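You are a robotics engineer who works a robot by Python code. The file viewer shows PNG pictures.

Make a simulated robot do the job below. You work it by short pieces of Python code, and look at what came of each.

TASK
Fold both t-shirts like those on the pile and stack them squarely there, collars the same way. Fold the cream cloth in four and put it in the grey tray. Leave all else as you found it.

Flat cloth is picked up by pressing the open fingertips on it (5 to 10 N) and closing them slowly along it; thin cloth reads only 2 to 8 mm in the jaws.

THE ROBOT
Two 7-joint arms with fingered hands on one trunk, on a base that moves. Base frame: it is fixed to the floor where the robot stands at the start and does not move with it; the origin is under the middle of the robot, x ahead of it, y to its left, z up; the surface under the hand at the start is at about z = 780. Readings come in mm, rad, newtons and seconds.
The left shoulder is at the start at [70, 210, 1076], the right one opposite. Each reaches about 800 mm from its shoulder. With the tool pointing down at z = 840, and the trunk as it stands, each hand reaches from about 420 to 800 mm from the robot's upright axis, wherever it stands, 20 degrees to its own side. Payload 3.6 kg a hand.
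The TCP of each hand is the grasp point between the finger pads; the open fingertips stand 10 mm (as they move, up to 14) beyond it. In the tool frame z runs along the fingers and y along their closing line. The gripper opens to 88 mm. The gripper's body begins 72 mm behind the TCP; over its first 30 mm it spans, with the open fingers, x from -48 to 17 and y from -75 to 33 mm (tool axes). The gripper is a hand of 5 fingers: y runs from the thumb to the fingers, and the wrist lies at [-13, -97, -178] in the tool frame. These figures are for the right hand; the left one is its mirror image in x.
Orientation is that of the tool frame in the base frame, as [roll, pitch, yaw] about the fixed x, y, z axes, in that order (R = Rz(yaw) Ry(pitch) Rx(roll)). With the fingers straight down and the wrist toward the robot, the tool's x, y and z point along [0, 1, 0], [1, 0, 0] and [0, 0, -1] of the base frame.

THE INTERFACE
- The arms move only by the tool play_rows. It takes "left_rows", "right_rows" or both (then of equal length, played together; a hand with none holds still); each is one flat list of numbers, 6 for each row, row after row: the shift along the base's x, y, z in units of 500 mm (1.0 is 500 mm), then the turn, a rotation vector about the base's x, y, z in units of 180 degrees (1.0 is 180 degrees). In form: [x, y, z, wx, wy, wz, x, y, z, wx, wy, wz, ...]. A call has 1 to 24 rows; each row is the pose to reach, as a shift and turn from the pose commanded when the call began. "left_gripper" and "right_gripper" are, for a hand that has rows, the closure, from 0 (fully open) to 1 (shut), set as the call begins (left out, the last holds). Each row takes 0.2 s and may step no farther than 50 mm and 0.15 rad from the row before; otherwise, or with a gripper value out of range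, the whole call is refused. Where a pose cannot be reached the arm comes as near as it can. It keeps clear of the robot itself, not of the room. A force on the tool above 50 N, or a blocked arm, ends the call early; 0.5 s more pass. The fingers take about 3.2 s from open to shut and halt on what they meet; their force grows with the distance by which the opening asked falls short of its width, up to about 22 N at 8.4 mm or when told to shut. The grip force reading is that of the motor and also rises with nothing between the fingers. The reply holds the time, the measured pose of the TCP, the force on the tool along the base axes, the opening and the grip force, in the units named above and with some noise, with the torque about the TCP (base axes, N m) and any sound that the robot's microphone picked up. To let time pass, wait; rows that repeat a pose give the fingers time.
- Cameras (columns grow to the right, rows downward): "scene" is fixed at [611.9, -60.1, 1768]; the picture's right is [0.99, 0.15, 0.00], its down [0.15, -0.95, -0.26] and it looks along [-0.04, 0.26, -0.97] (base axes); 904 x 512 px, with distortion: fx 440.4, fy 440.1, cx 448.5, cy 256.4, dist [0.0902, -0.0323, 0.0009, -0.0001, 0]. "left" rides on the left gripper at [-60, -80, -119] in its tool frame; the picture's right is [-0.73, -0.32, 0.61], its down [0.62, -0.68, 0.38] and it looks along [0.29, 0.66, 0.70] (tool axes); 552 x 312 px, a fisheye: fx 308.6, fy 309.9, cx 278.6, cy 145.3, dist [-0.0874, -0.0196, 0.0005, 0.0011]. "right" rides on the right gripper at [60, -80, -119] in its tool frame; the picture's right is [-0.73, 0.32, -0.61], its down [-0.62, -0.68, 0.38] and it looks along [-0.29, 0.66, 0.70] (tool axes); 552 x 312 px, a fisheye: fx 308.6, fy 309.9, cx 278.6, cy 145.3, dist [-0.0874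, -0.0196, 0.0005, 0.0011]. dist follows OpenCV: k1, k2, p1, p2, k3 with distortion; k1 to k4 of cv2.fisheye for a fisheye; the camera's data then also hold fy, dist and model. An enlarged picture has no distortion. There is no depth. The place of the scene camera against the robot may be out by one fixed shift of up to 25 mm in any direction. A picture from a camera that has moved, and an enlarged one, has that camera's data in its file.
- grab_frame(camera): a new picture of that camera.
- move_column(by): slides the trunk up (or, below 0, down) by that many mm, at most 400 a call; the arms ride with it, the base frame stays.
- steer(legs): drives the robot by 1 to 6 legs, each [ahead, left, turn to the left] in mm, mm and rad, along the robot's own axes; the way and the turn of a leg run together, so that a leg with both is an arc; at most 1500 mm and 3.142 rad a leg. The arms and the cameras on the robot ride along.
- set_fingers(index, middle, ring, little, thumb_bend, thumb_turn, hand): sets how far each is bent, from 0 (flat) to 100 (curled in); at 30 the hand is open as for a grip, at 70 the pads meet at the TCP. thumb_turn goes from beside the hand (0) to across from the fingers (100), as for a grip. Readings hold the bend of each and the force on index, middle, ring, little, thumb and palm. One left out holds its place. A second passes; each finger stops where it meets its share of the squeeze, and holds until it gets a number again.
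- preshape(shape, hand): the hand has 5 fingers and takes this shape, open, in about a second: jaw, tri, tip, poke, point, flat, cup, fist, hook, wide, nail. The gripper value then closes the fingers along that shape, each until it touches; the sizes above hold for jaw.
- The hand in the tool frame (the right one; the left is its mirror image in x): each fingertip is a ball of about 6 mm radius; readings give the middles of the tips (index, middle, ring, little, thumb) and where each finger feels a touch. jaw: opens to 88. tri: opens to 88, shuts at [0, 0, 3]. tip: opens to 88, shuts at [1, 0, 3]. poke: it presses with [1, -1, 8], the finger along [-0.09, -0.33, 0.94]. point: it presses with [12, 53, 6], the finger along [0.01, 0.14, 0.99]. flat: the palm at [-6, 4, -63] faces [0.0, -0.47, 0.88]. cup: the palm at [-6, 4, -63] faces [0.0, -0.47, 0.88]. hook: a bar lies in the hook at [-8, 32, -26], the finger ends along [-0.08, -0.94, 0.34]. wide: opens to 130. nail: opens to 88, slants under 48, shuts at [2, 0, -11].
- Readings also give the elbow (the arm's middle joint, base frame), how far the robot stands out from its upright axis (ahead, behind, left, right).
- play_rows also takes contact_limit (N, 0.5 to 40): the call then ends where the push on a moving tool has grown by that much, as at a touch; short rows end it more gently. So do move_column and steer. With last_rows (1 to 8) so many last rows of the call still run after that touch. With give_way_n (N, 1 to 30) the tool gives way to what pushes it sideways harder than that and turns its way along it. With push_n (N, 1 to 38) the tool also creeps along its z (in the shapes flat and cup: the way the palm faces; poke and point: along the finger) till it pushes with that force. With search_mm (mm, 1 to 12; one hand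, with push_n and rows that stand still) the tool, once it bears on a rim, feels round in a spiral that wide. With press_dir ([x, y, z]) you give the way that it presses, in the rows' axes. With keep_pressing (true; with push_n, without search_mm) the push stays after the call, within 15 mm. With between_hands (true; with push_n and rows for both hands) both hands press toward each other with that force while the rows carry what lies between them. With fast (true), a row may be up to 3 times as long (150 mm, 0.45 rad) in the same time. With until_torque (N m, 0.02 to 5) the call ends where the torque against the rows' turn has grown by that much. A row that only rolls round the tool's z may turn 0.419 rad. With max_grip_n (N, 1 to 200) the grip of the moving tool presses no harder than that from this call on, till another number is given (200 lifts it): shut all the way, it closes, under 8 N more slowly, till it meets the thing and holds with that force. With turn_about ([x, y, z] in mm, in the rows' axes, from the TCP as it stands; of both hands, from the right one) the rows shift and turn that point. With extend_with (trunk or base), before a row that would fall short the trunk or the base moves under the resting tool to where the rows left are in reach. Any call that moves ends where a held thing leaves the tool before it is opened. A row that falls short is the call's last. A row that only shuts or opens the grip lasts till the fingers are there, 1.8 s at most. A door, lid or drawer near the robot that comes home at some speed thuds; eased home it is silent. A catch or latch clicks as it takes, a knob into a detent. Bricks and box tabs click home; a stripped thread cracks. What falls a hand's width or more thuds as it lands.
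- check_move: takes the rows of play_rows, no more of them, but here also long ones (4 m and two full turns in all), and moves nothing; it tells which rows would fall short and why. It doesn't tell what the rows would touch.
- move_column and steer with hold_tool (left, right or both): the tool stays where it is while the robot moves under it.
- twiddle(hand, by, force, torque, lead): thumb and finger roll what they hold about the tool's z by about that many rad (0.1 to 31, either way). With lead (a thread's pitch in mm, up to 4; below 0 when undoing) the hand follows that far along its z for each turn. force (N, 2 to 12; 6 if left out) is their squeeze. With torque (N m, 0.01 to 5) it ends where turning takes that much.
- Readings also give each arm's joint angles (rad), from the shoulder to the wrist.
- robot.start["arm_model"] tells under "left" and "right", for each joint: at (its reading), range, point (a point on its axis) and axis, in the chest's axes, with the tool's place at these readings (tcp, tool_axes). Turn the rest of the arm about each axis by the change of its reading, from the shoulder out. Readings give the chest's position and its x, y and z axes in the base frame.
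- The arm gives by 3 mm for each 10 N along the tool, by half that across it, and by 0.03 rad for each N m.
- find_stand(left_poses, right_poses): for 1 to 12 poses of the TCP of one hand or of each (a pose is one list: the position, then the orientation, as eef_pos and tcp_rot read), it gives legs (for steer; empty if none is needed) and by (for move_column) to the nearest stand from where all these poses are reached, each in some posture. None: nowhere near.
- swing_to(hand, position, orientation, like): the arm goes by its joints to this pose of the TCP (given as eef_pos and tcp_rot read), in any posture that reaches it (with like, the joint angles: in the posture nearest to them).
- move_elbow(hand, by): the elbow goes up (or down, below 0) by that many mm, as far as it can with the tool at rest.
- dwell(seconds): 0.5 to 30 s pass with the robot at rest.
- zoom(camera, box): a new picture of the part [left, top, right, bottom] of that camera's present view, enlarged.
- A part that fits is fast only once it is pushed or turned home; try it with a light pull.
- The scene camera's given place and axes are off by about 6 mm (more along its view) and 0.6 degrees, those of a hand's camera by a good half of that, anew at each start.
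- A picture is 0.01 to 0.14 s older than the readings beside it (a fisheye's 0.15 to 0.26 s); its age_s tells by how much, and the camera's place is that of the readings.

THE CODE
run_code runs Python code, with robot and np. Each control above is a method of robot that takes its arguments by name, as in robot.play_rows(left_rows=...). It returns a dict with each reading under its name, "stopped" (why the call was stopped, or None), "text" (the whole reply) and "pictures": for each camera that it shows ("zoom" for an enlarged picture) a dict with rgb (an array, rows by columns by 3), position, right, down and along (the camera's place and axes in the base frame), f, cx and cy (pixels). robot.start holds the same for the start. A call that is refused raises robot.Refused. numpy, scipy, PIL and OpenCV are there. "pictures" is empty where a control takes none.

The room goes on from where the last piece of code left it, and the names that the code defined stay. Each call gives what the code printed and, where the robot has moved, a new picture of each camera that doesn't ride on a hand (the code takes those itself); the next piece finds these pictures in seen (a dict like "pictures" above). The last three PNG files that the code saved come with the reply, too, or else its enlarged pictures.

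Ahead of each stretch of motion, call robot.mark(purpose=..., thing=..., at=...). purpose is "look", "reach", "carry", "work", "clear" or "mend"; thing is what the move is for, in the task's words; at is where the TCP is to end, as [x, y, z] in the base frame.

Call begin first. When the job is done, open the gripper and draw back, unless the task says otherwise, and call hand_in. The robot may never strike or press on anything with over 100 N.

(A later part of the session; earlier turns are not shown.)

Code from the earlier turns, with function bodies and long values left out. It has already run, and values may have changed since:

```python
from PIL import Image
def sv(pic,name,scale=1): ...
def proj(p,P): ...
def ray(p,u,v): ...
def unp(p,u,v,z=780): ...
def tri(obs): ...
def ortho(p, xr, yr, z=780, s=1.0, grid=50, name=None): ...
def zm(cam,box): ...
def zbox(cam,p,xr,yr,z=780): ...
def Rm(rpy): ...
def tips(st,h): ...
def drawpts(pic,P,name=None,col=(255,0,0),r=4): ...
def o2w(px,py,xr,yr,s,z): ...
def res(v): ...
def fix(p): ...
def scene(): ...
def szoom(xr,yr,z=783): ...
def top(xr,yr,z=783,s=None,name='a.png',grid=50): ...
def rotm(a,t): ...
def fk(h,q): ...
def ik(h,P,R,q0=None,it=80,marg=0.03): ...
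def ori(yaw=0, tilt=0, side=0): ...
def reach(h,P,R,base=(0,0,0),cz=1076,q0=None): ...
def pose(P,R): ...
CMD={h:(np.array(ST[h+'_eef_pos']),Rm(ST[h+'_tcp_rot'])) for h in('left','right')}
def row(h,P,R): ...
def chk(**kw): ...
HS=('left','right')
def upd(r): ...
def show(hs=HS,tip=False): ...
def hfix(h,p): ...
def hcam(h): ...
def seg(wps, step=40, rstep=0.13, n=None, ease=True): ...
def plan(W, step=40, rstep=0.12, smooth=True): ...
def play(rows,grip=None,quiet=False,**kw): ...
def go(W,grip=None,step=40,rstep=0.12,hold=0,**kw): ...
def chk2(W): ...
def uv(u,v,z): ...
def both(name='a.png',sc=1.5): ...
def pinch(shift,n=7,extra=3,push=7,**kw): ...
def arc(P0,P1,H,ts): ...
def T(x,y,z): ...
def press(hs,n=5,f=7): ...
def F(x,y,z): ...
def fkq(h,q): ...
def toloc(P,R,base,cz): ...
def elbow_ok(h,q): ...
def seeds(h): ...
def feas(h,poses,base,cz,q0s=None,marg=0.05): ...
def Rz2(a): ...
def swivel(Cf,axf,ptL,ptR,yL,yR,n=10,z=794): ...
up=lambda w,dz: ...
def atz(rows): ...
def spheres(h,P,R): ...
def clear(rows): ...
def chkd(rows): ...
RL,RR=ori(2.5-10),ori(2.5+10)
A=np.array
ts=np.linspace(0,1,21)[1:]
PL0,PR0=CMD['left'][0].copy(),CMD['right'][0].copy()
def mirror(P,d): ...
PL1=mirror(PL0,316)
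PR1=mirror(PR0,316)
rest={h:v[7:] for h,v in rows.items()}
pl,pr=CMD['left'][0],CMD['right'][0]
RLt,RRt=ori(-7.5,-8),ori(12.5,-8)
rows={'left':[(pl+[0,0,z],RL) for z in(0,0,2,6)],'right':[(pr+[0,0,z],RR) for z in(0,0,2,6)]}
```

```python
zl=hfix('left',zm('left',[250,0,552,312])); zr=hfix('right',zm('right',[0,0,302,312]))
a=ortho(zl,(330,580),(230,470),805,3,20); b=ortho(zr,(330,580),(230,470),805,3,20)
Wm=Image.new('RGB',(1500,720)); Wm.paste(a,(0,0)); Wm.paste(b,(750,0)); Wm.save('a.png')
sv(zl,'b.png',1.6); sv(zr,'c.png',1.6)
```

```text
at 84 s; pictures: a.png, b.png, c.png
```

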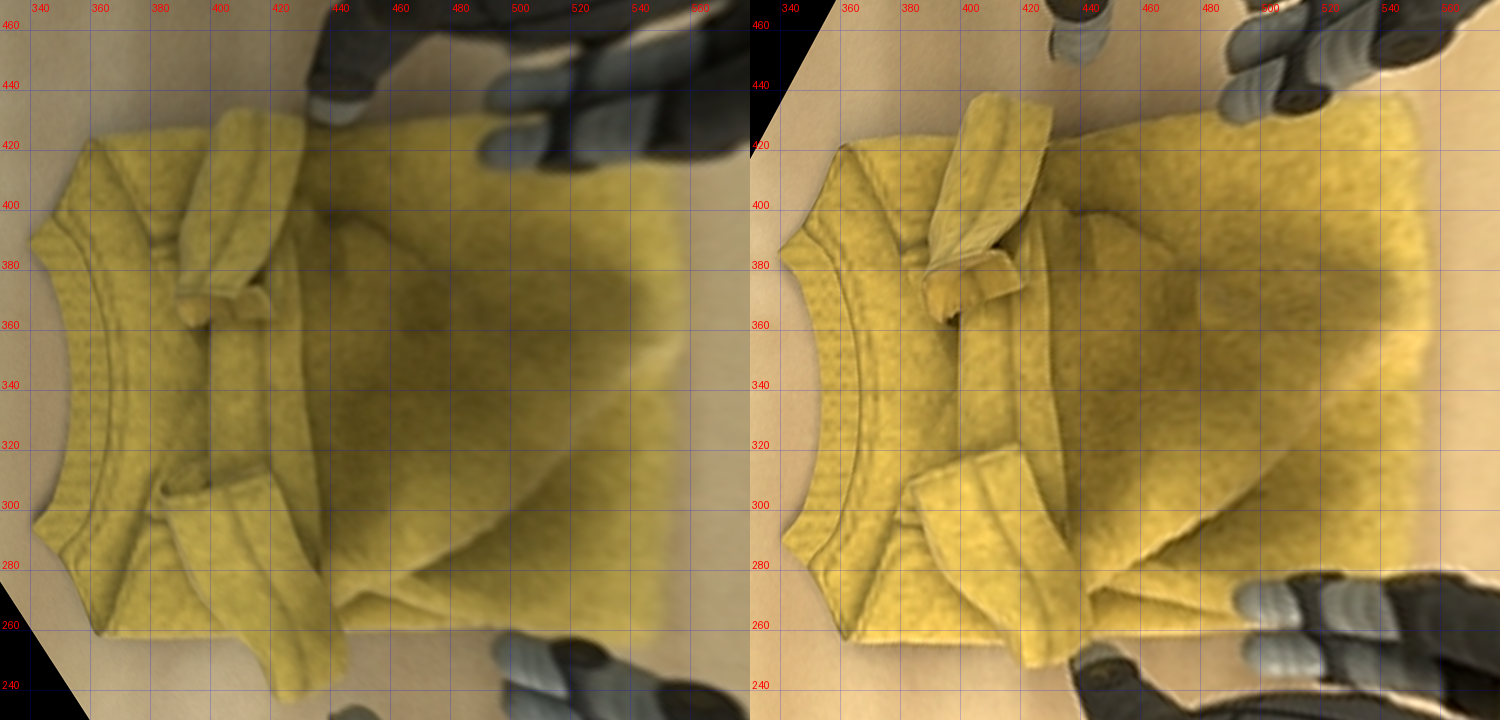

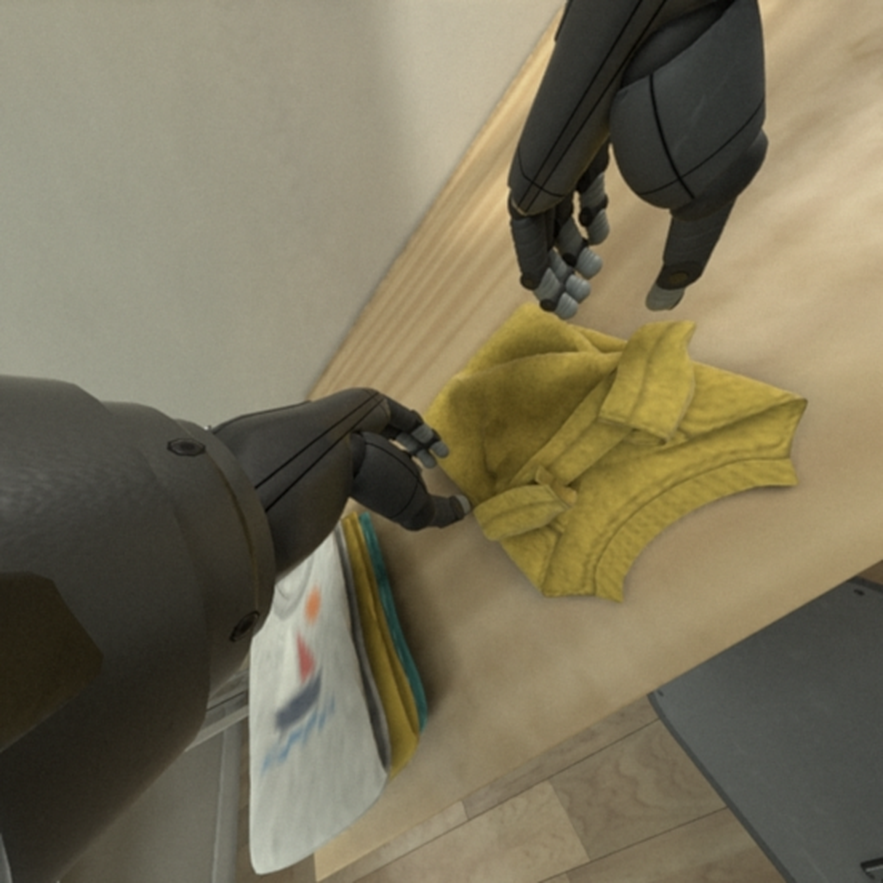

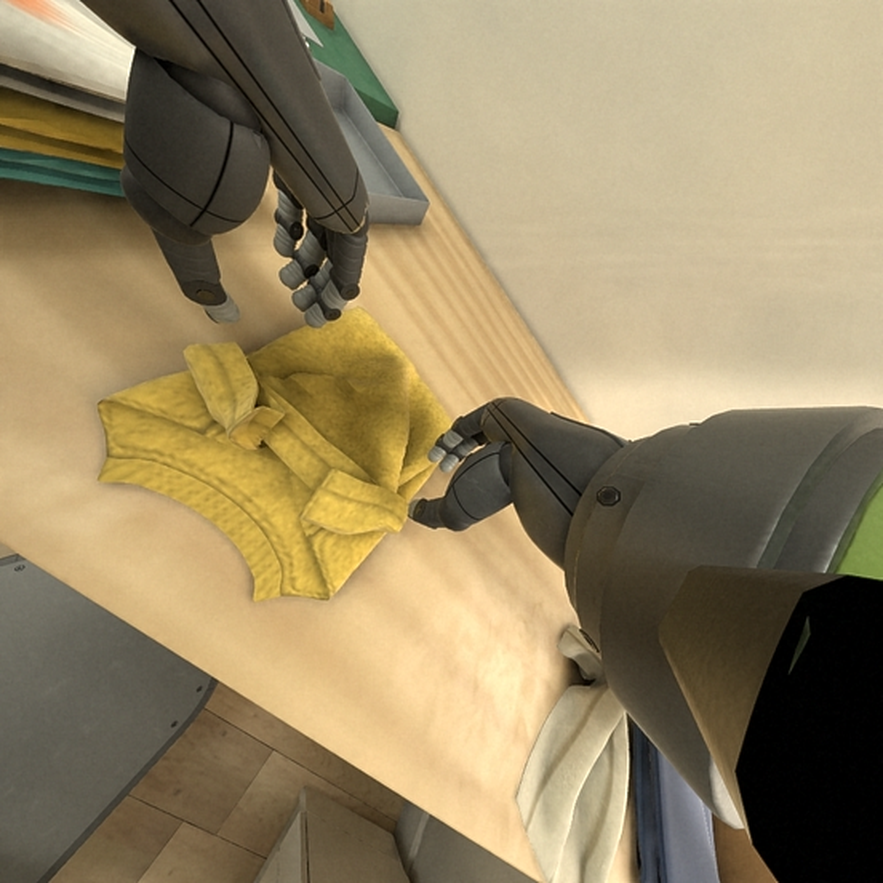

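```python
robot.mark(purpose='work',thing='yellow t-shirt',at=[320,405,812])
RLs,RRs=ori(-14,-8),ori(19,-8)
def FL(x,y,z): return (A([x-39.,y,z+14.6]),RLs)
def FRr(x,y,z): return (A([x-38.,y,z+14.6]),RRs)
W={'left':[FL(472,409,825),FL(466,408,803),FL(452,407,795.5),FL(410,406,795),FL(365,404,794),FL(350,404,812)],
   'right':[FRr(480,275,825),FRr(474,276,803),FRr(460,276,795.5),FRr(415,274,795),FRr(368,271,794),FRr(353,271,812)]}
rows=plan(W,step=14); chkd(rows)
rows={h:[CMD[h]]*3+v for h,v in rows.items()}
play(rows,grip={'left':0.2,'right':0.2},quiet=True); show(); both('a.png'); top((300,700),(200,500),name='b.png');
```

```text
every row is in reach
rows 13 clear (np.float64(15.4), 0)
t 88.1 stop None base [-68.6, 349.1, 0.004] chest z 1076.4
  left [310.8, 404.4, 826.6] [-3.002, 0.002, 1.325] F [0.3, 0.0, 0.1] gap 68.6 gf 0.1 ff [0.1, 0.1, 0.0, 0.0, 0.0, 0.1] q [1.89, 0.52, -2.12, 2.36, 0.94, -1.14, 1.78] el [266.0, 694.0, 1150.0]
  right [314.6, 270.6, 826.4] [-3.004, 0.0, 1.902] F [-0.3, -0.8, -0.1] gap 71.2 gf 0.1 ff [0.0, 0.0, 0.0, 0.0, 0.0, 0.1] q [1.94, 0.64, -2.19, 2.39, -2.24, 1.05, -1.51] el [249.0, -23.0, 1154.0]
ortho b.png (300, 700) (200, 500) s 2.75
at 88 s; pictures: scene, a.png, b.png
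```

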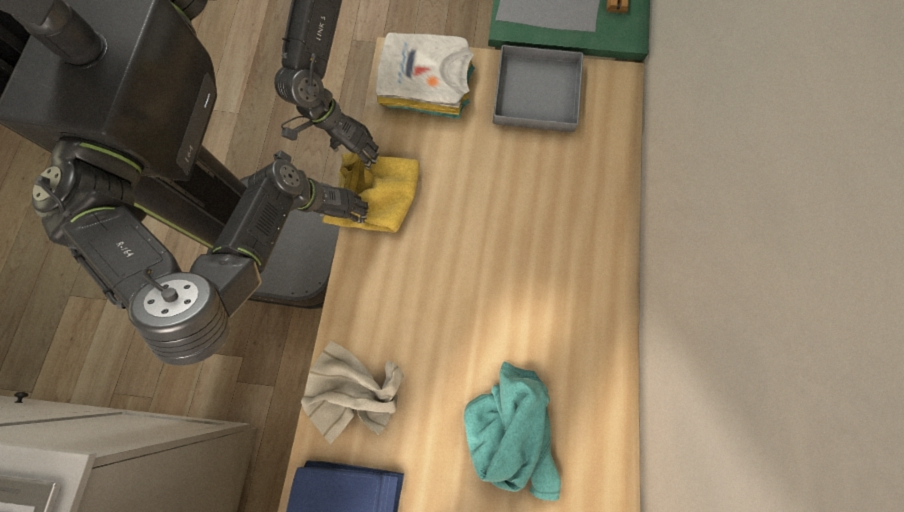

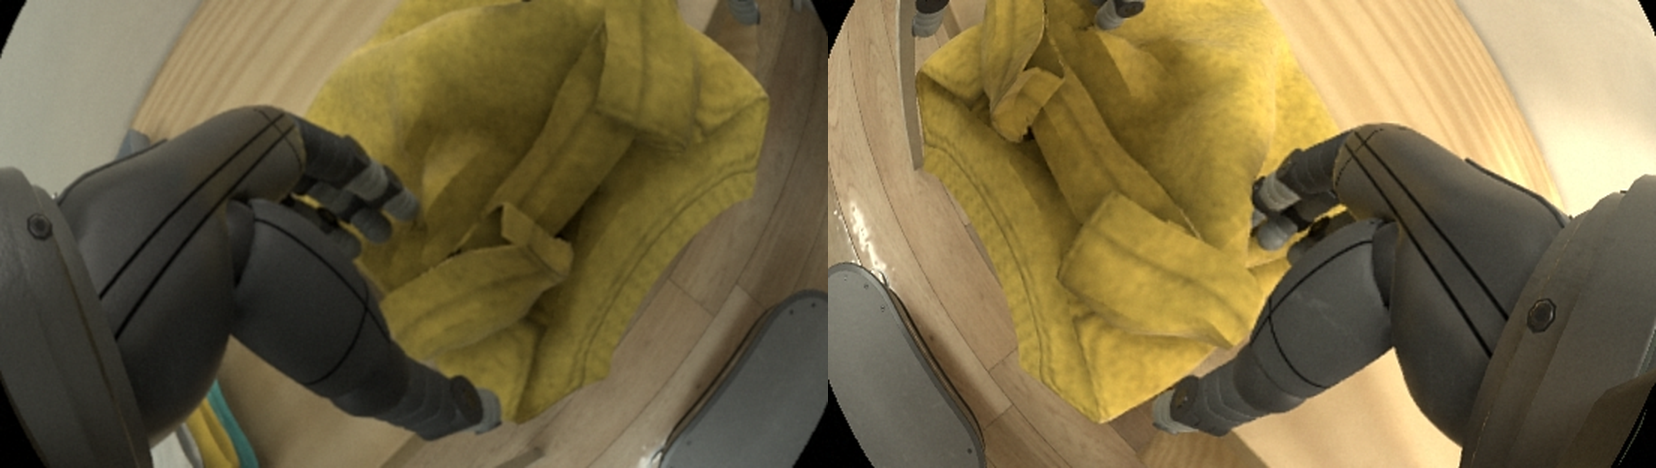

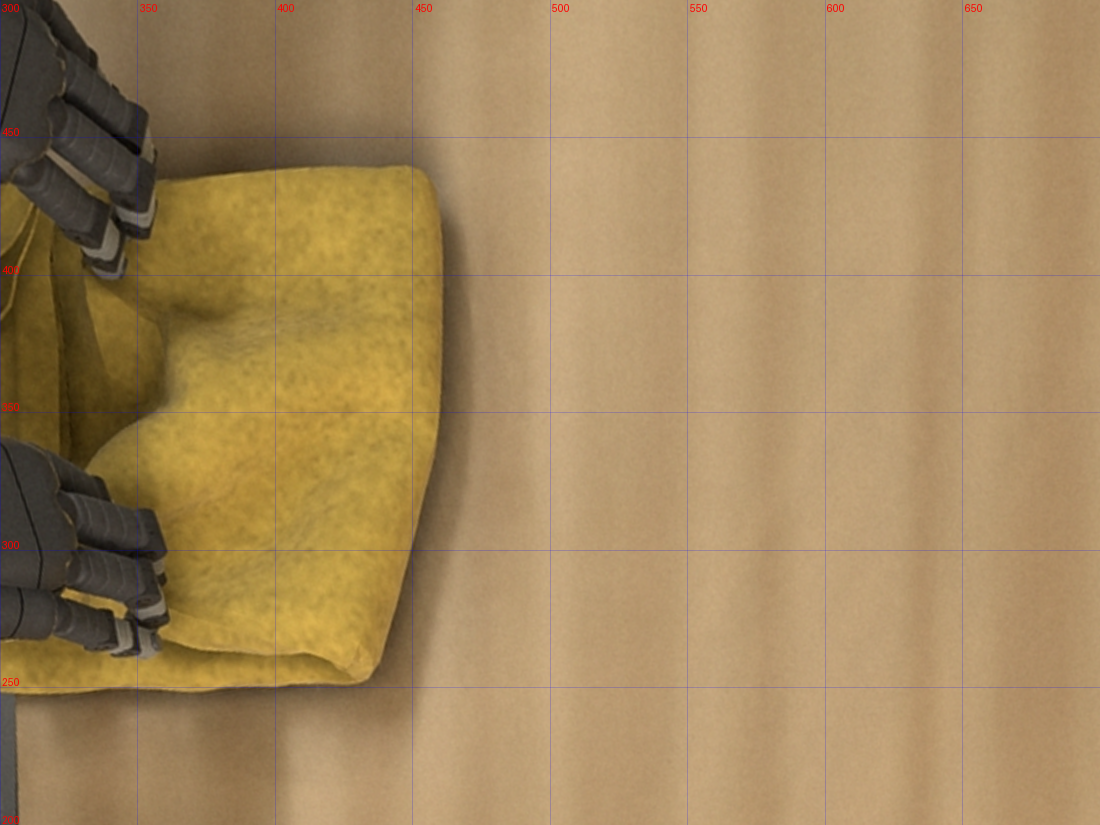

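```python
zl=hfix('left',zm('left',[250,0,552,312])); zr=hfix('right',zm('right',[0,0,302,312]))
a=ortho(zl,(220,480),(220,470),790,2.8,20); b=ortho(zr,(220,480),(220,470),790,2.8,20)
Wm=Image.new('RGB',(1456,700)); Wm.paste(a,(0,0)); Wm.paste(b,(728,0)); Wm.save('a.png')
sv(zl,'b.png',1.6); top((200,500),(200,480),name='c.png',grid=20,z=790);
```

```text
ortho c.png (200, 500) (200, 480) s 3.571
at 88 s; pictures: a.png, b.png, c.png
```

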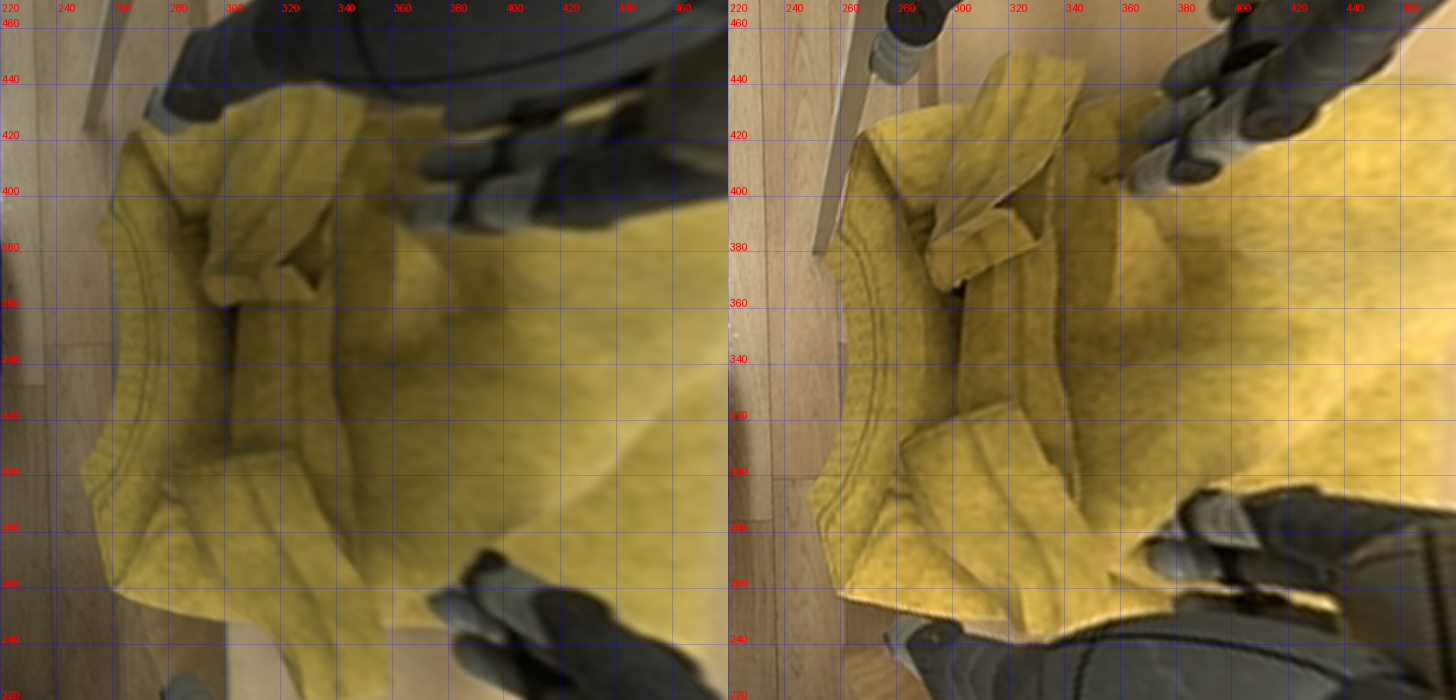

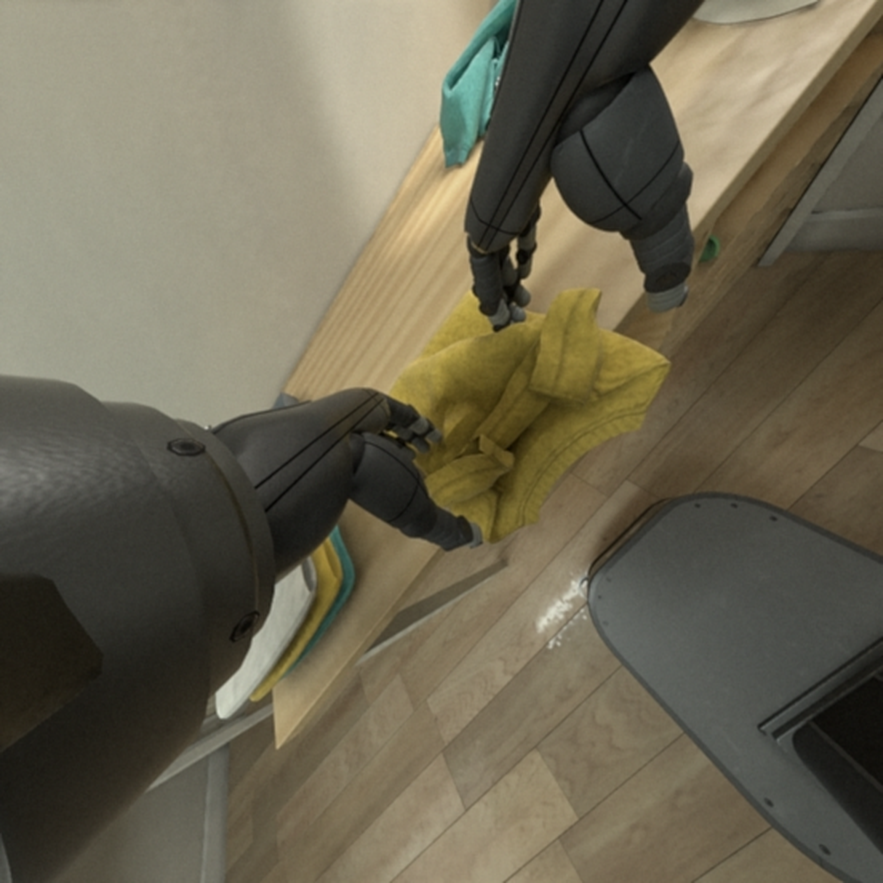

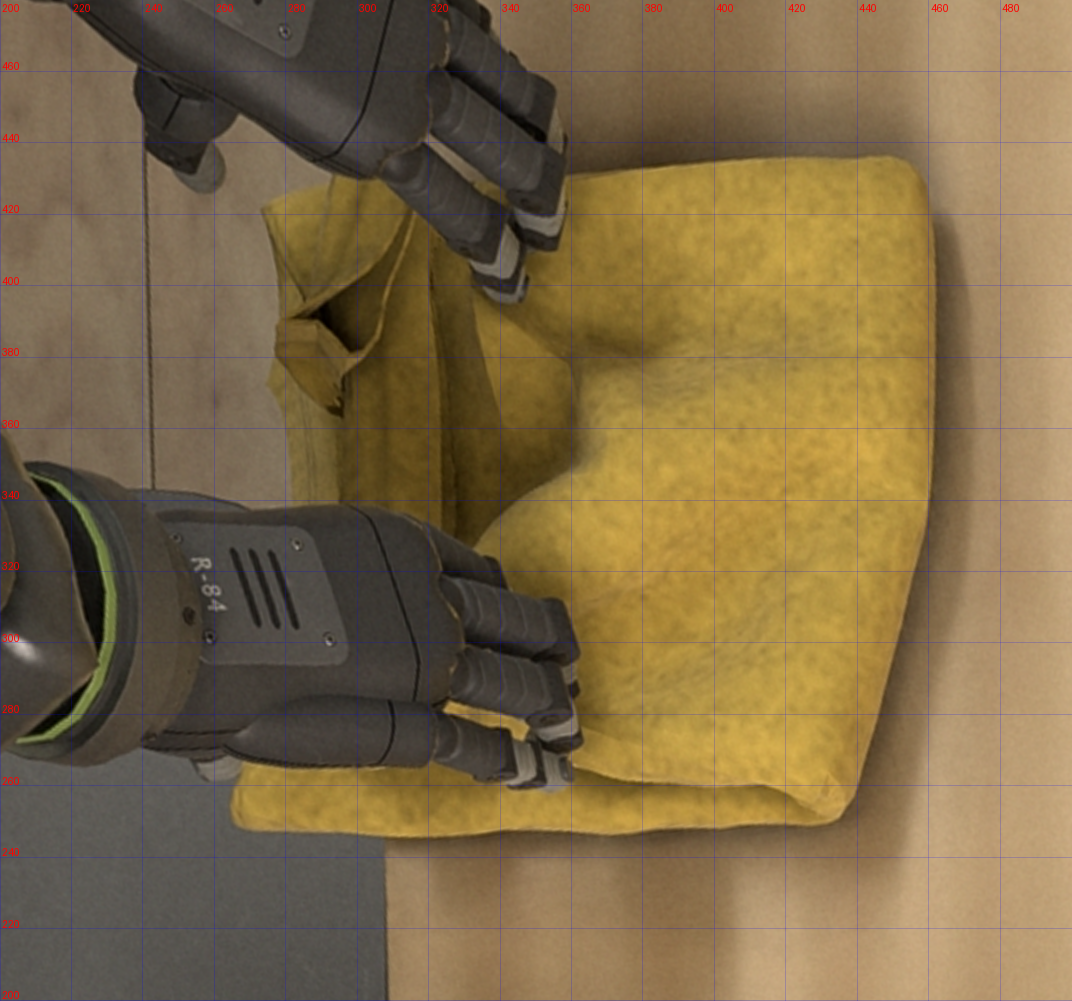

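```python
robot.mark(purpose='mend',thing='yellow t-shirt',at=[435,408,808])
pl,pr=CMD['left'][0].copy(),CMD['right'][0].copy()
go({'left':[(A([pl[0],pl[1],806]),RLs)],'right':[(A([pr[0],pr[1],806]),RRs)]},step=10,quiet=True)
n=8
play({'left':[(A([pl[0]+120*(i+1)/n,pl[1]+4*(i+1)/n,806]),RLs) for i in range(n)],'right':[(A([pr[0]+126*(i+1)/n,pr[1]+4*(i+1)/n,806]),RRs) for i in range(n)]},quiet=True)
show(tip=True); both('a.png'); top((300,640),(200,480),name='b.png',grid=20,z=790);
```

```text
t 91.6 stop None base [-68.5, 349.1, 0.004] chest z 1077.9
  left [430.6, 408.5, 805.7] [-3.002, 0.002, 1.325] F [-2.0, 0.0, 1.5] gap 68.1 gf 0.0 ff [0.0, 0.0, 0.0, 0.0, 0.0, 0.0] q [1.83, 0.48, -2.16, 1.91, 1.07, -0.9, 1.43] el [276.0, 681.0, 1137.0]
    tips [[469.8, 393.3, 796.8], [471.7, 408.2, 797.3], [476.0, 420.6, 799.6], [478.1, 432.8, 811.1], [389.6, 418.1, 809.4]]
  right [440.4, 274.8, 806.4] [-3.002, 0.0, 1.904] F [-0.7, -0.6, 1.4] gap 72.2 gf 0.1 ff [0.0, 0.0, 0.1, 0.0, 0.0, 0.0] q [1.87, 0.52, -2.21, 1.9, -2.03, 0.8, -1.86] el [270.0, 9.0, 1143.0]
    tips [[477.0, 292.4, 796.6], [481.4, 279.8, 797.3], [487.0, 266.3, 801.5], [491.1, 255.1, 812.7], [400.9, 260.7, 810.0]]
ortho b.png (300, 640) (200, 480) s 3.235
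at 92 s; pictures: scene, a.png, b.png
```

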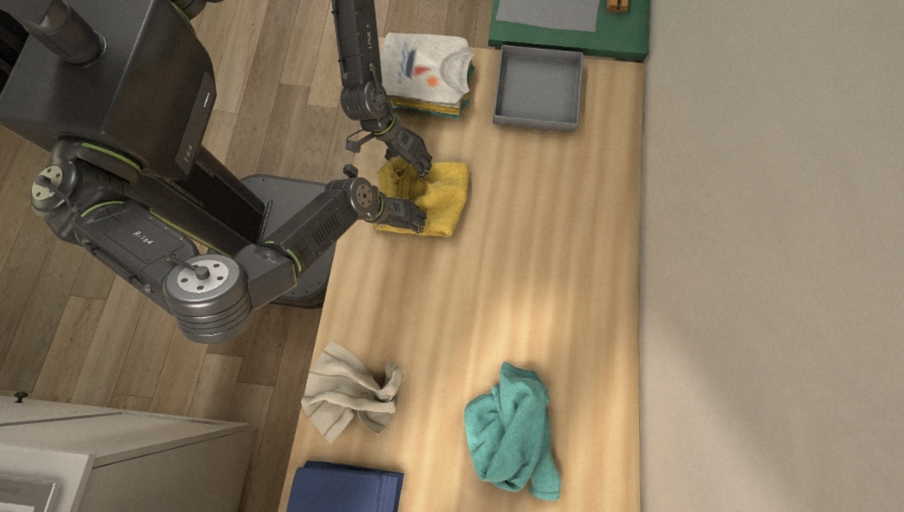

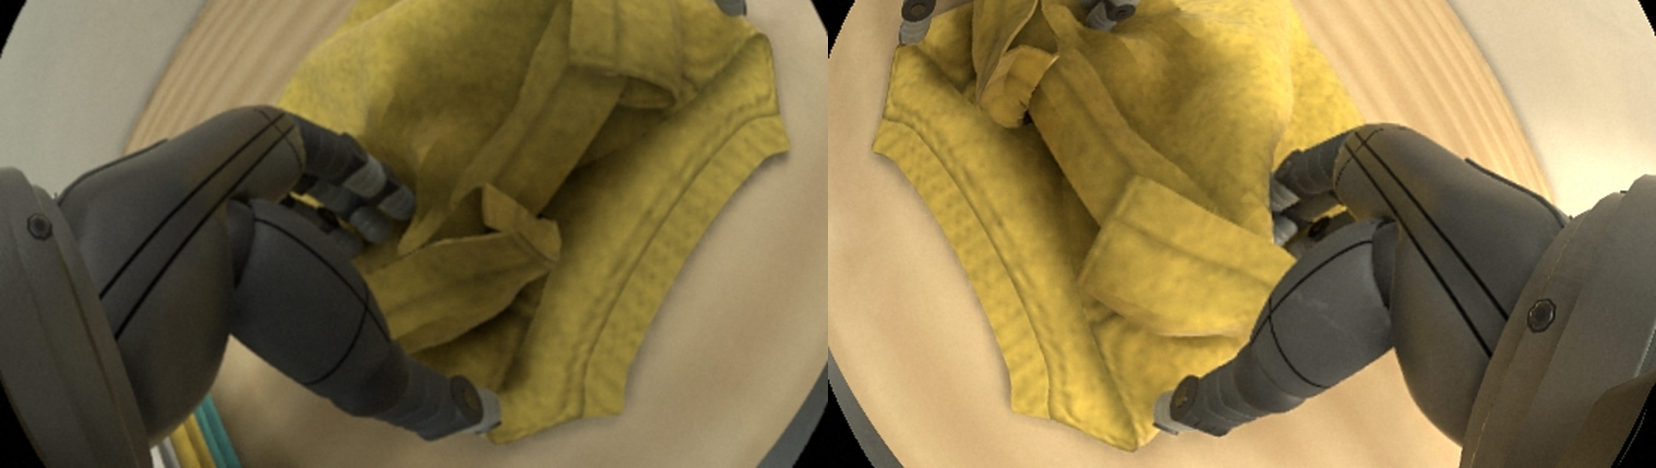

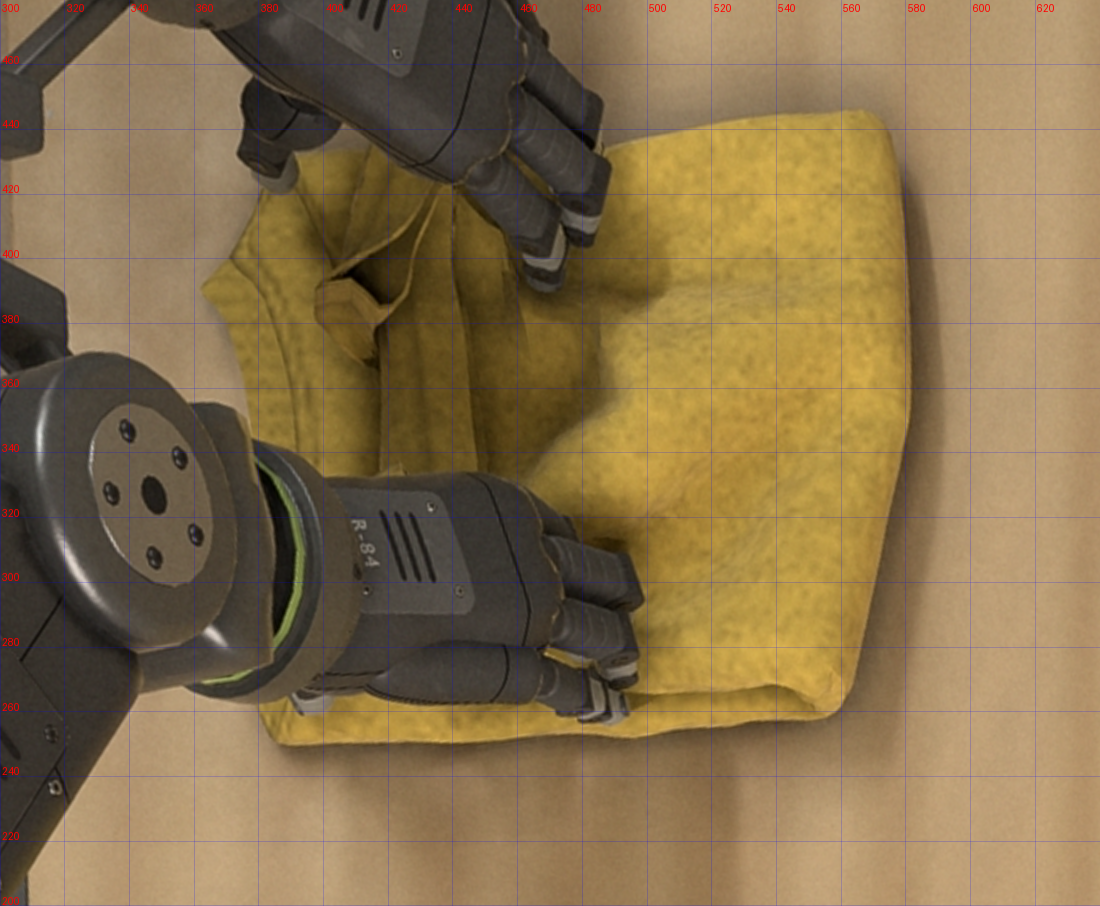

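```python
robot.mark(purpose='mend',thing='yellow t-shirt',at=[424,412,804])
RL,RR=ori(-9,2),ori(14,2)
pl,pr=CMD['left'][0].copy(),CMD['right'][0].copy()
rows=plan({'left':[(pl+[0,0,9],RLs),(A([426,412,811.]),RL),(A([424,412,806.]),RL)],'right':[(pr+[0,0,9],RRs),(A([437,277,811.]),RR),(A([435,277,806.]),RR)]},step=6,rstep=0.06)
print(len(rows['left']),clear(rows))
play(rows,grip={'left':0.5,'right':0.5},quiet=True); show(tip=True); both('a.png',1.8); top((300,640),(200,480),name='b.png',grid=20,z=800);
```

```text
6 (np.float64(15.5), 5)
t 93.7 stop None base [-68.5, 349.1, 0.004] chest z 1077.6
  left [424.3, 411.9, 805.7] [3.107, -0.002, 1.417] F [0.1, 0.0, 0.4] gap 27.8 gf 1.2 ff [0.0, 0.0, 0.0, 0.1, 0.0, 0.0] q [1.8, 0.51, -2.16, 2.06, 0.74, -1.04, 1.75] el [274.0, 690.0, 1126.0]
    tips [[441.2, 403.8, 803.1], [446.8, 417.7, 802.8], [442.5, 431.5, 806.5], [445.9, 445.4, 816.6], [406.5, 414.8, 803.0]]
  right [435.6, 276.5, 805.4] [3.11, 0.003, 1.815] F [0.2, -0.8, 0.8] gap 44.7 gf 0.2 ff [0.0, 0.0, 0.0, 0.0, 0.1, 0.1] q [1.82, 0.56, -2.2, 2.04, -2.4, 0.92, -1.51] el [267.0, -3.0, 1129.0]
    tips [[461.4, 288.3, 801.7], [466.0, 274.9, 802.9], [468.0, 261.8, 806.8], [473.2, 248.5, 815.9], [407.5, 269.6, 801.0]]
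ortho b.png (300, 640) (200, 480) s 3.235
at 94 s; pictures: scene, a.png, b.png
```

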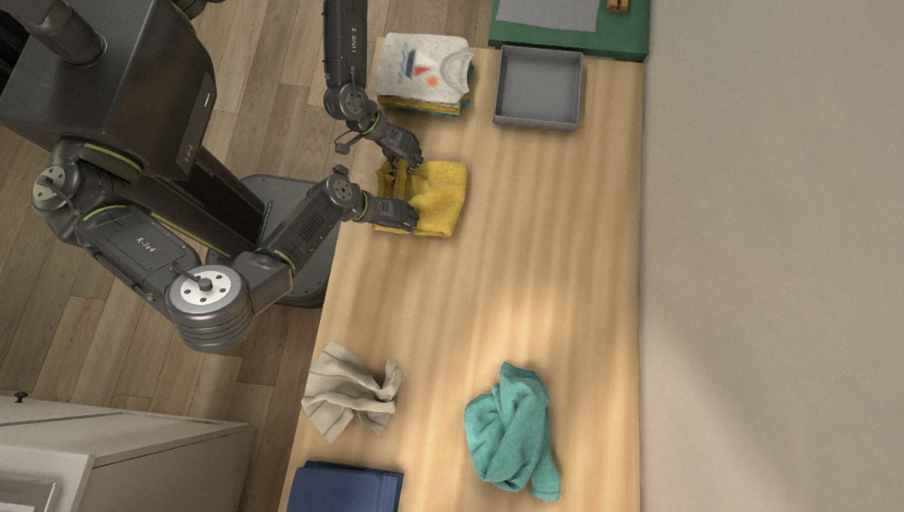

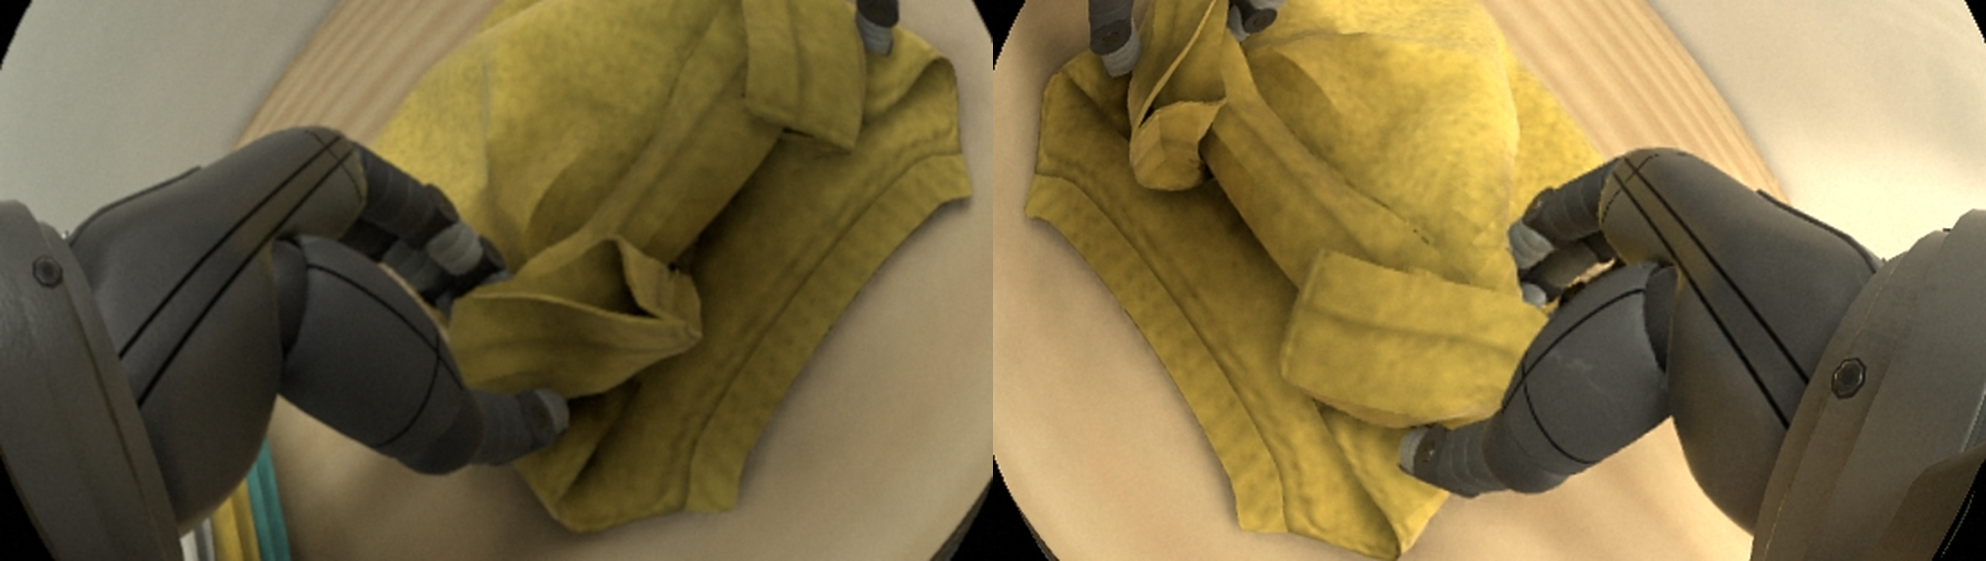

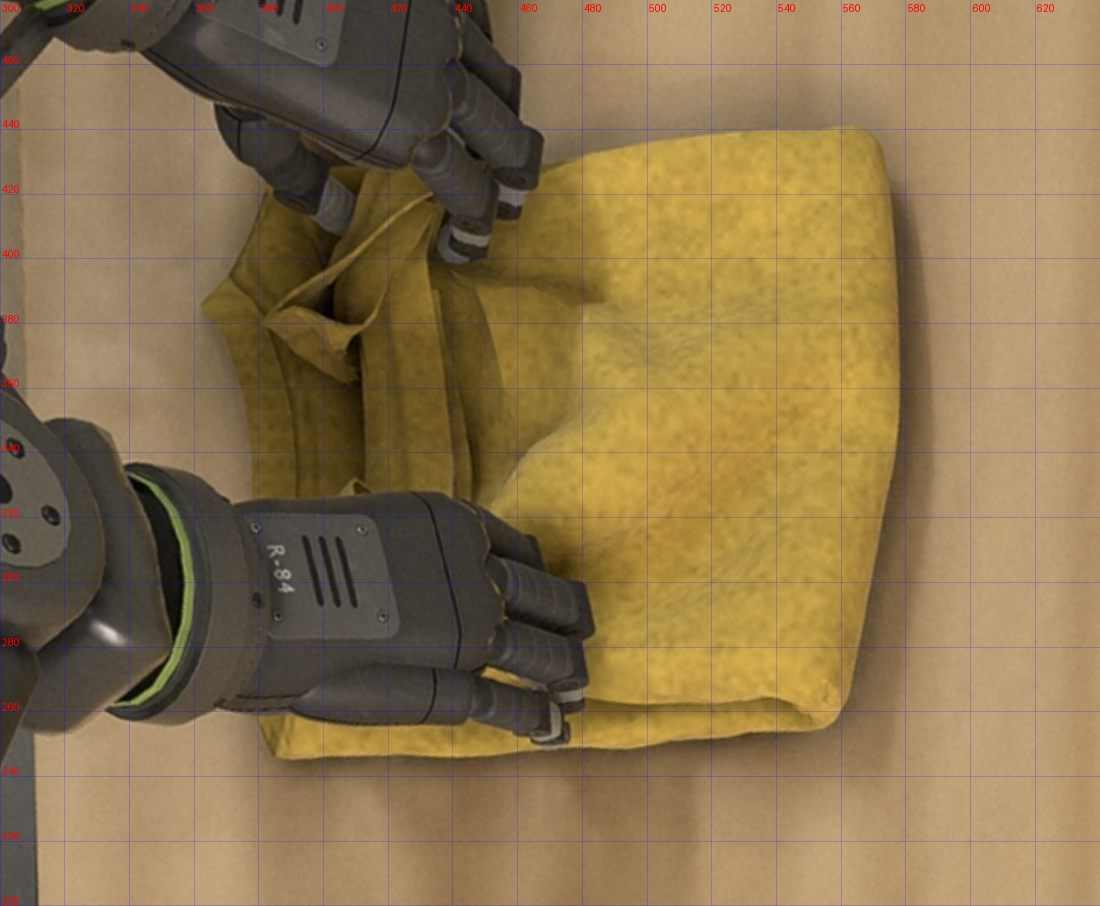

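```python
pl,pr=CMD['left'][0].copy(),CMD['right'][0].copy()
n=10
rows={'left':[(pl+A([-4,0,1.5])*min(1,(i+1)/5),RL) for i in range(n)],'right':[(pr+A([-10,-2,2])*min(1,(i+1)/7),RR) for i in range(n)]}
play(rows,grip={'left':1,'right':1},quiet=True); show(); both('a.png')
pl,pr=CMD['left'][0].copy(),CMD['right'][0].copy()
go({'left':[(pl+[8,0,40],RL),(A([470,416,915.]),RL)],'right':[(pr+[8,0,40],RR),(A([474,273,915.]),RR)]},step=22,quiet=True); show(); both('b.png')
sv(hfix('left',zm('left',[250,0,552,312])),'c.png',1.6)
```

```text
t 96.8 stop None base [-68.5, 349.1, 0.004] chest z 1077.5
  left [420.7, 411.9, 806.7] [3.108, -0.002, 1.417] F [0.5, -0.3, 0.0] gap 4.0 gf 21.8 ff [0.1, 0.1, 0.0, 0.0, 0.1, 0.1] q [1.8, 0.51, -2.16, 2.07, 0.74, -1.05, 1.76] el [273.0, 691.0, 1127.0]
  right [425.9, 274.7, 807.1] [3.101, -0.004, 1.815] F [0.7, -0.7, 0.1] gap 0.0 gf 22.0 ff [0.0, 0.1, 0.0, 0.1, 0.0, 0.0] q [1.82, 0.59, -2.2, 2.08, -2.44, 0.94, -1.48] el [264.0, -9.0, 1128.0]
t 99.6 stop None base [-68.6, 349.1, 0.004] chest z 1076.2
  left [469.6, 416.2, 915.7] [3.108, -0.002, 1.409] F [-0.1, -1.0, 0.0] gap 2.3 gf 21.6 ff [0.1, 0.0, 0.0, 0.0, 0.0, 0.0] q [2.03, 0.54, -2.07, 1.94, 1.14, -0.99, 1.43] el [252.0, 697.0, 1186.0]
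  right [474.0, 273.3, 915.4] [3.114, 0.004, 1.815] F [0.4, -0.2, -0.1] gap 0.0 gf 22.0 ff [0.0, 0.0, 0.1, 0.0, 0.0, 0.1] q [2.07, 0.58, -2.13, 1.93, -1.97, 0.88, -1.83] el [245.0, -5.0, 1193.0]
at 100 s; pictures: scene, a.png, b.png, c.png
```

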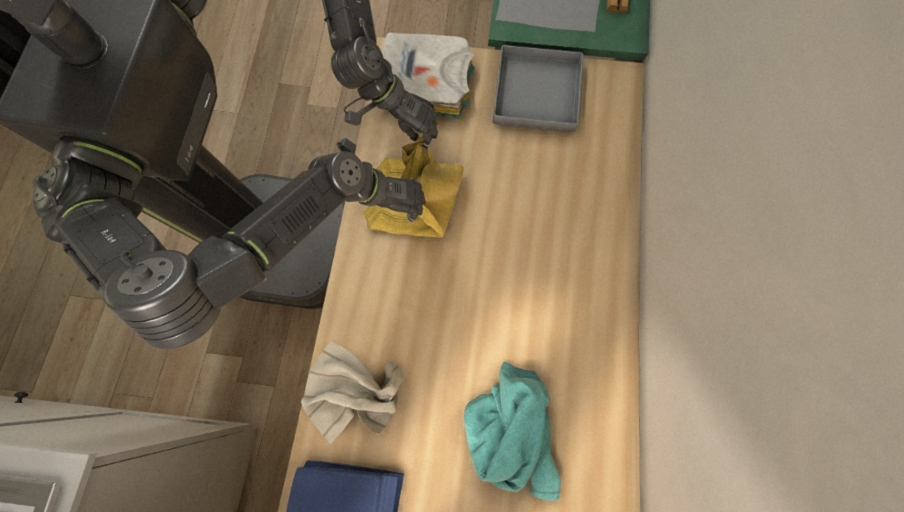

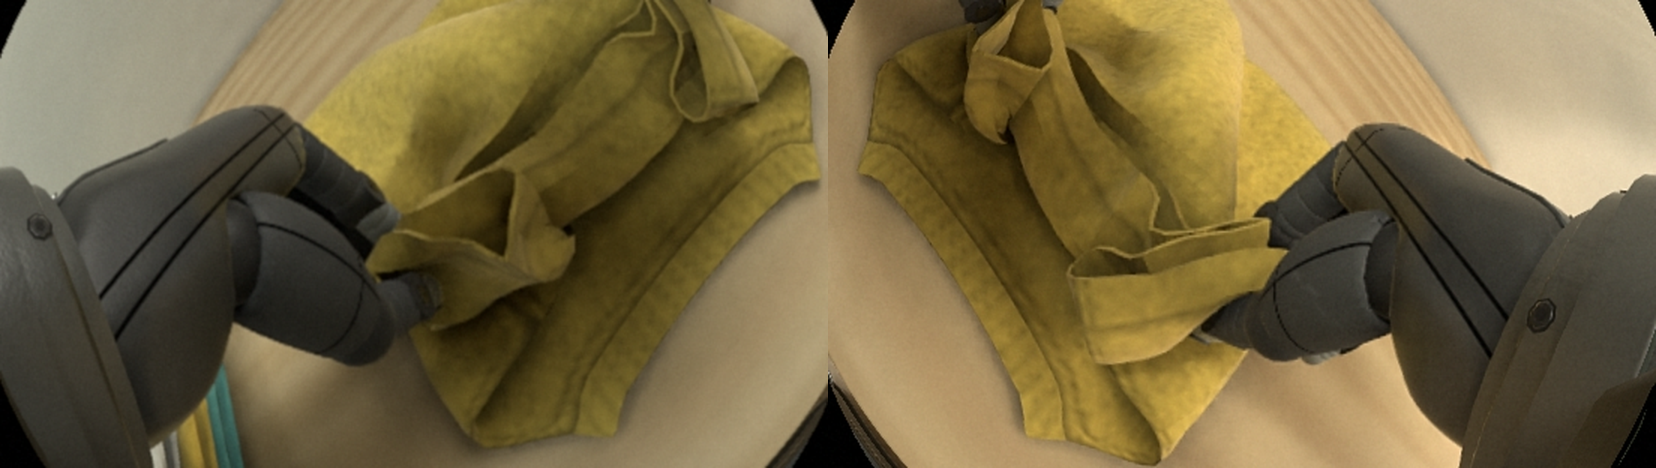

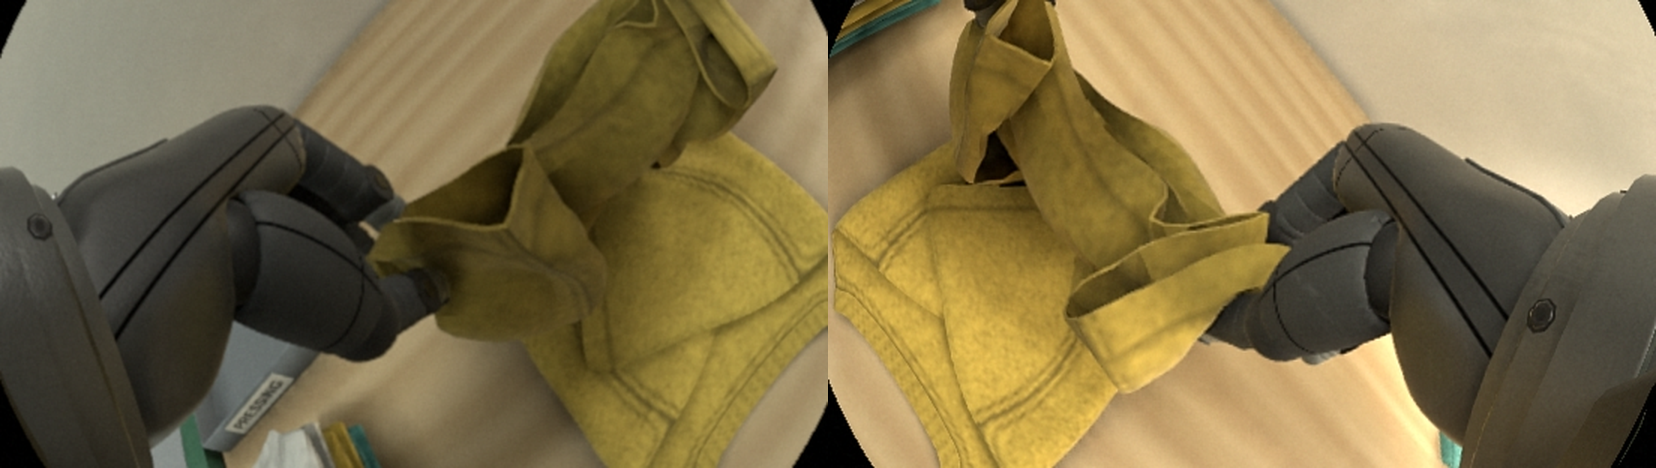

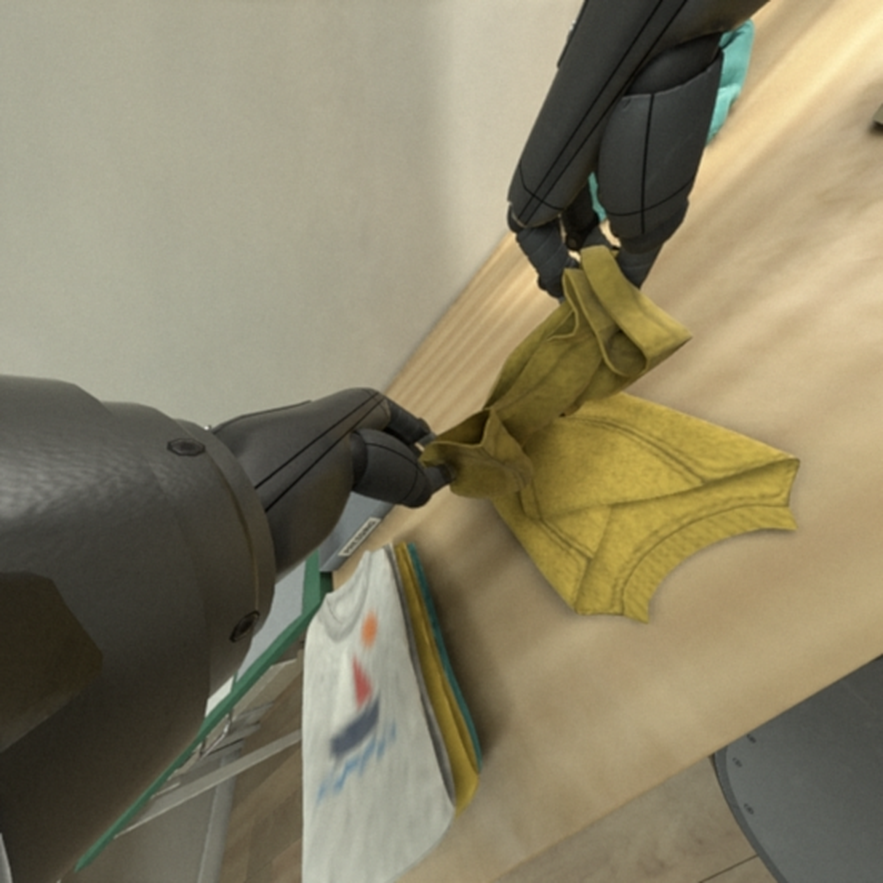

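```python
RL,RR=ori(-9,5),ori(14,5)
W={'left':[(A([540,420,965.]),RL),(A([650,426,965.]),RL)],'right':[(A([545,274,965.]),RR),(A([656,278,965.]),RR)]}
rows=plan(W,step=25); chkd(rows); play(rows,quiet=True); show(); both('a.png'); top((300,740),(200,520),name='b.png',grid=20,z=785);
sv(hfix('left',zm('left',[250,0,552,312])),'c.png',1.6)
```

```text
every row is in reach
rows 8 clear (np.float64(24.2), 0)
t 102.8 stop None base [-68.5, 349.1, 0.004] chest z 1077.8
  left [650.5, 426.2, 964.4] [3.054, 0.003, 1.413] F [-0.4, -0.9, -0.4] gap 2.3 gf 22.1 ff [0.0, 0.0, 0.1, 0.1, 0.0, 0.0] q [1.85, 0.26, -1.95, 1.0, 1.52, -0.86, 0.7] el [292.0, 616.0, 1152.0]
  right [655.5, 277.6, 965.2] [3.051, 0.002, 1.817] F [-0.8, 0.0, 0.4] gap 0.0 gf 21.8 ff [0.0, 0.0, 0.1, 0.0, 0.1, 0.0] q [1.85, 0.26, -1.96, 0.96, -1.53, 0.81, -2.6] el [294.0, 88.0, 1151.0]
ortho b.png (300, 740) (200, 520) s 2.5
at 103 s; pictures: scene, a.png, b.png, c.png
```

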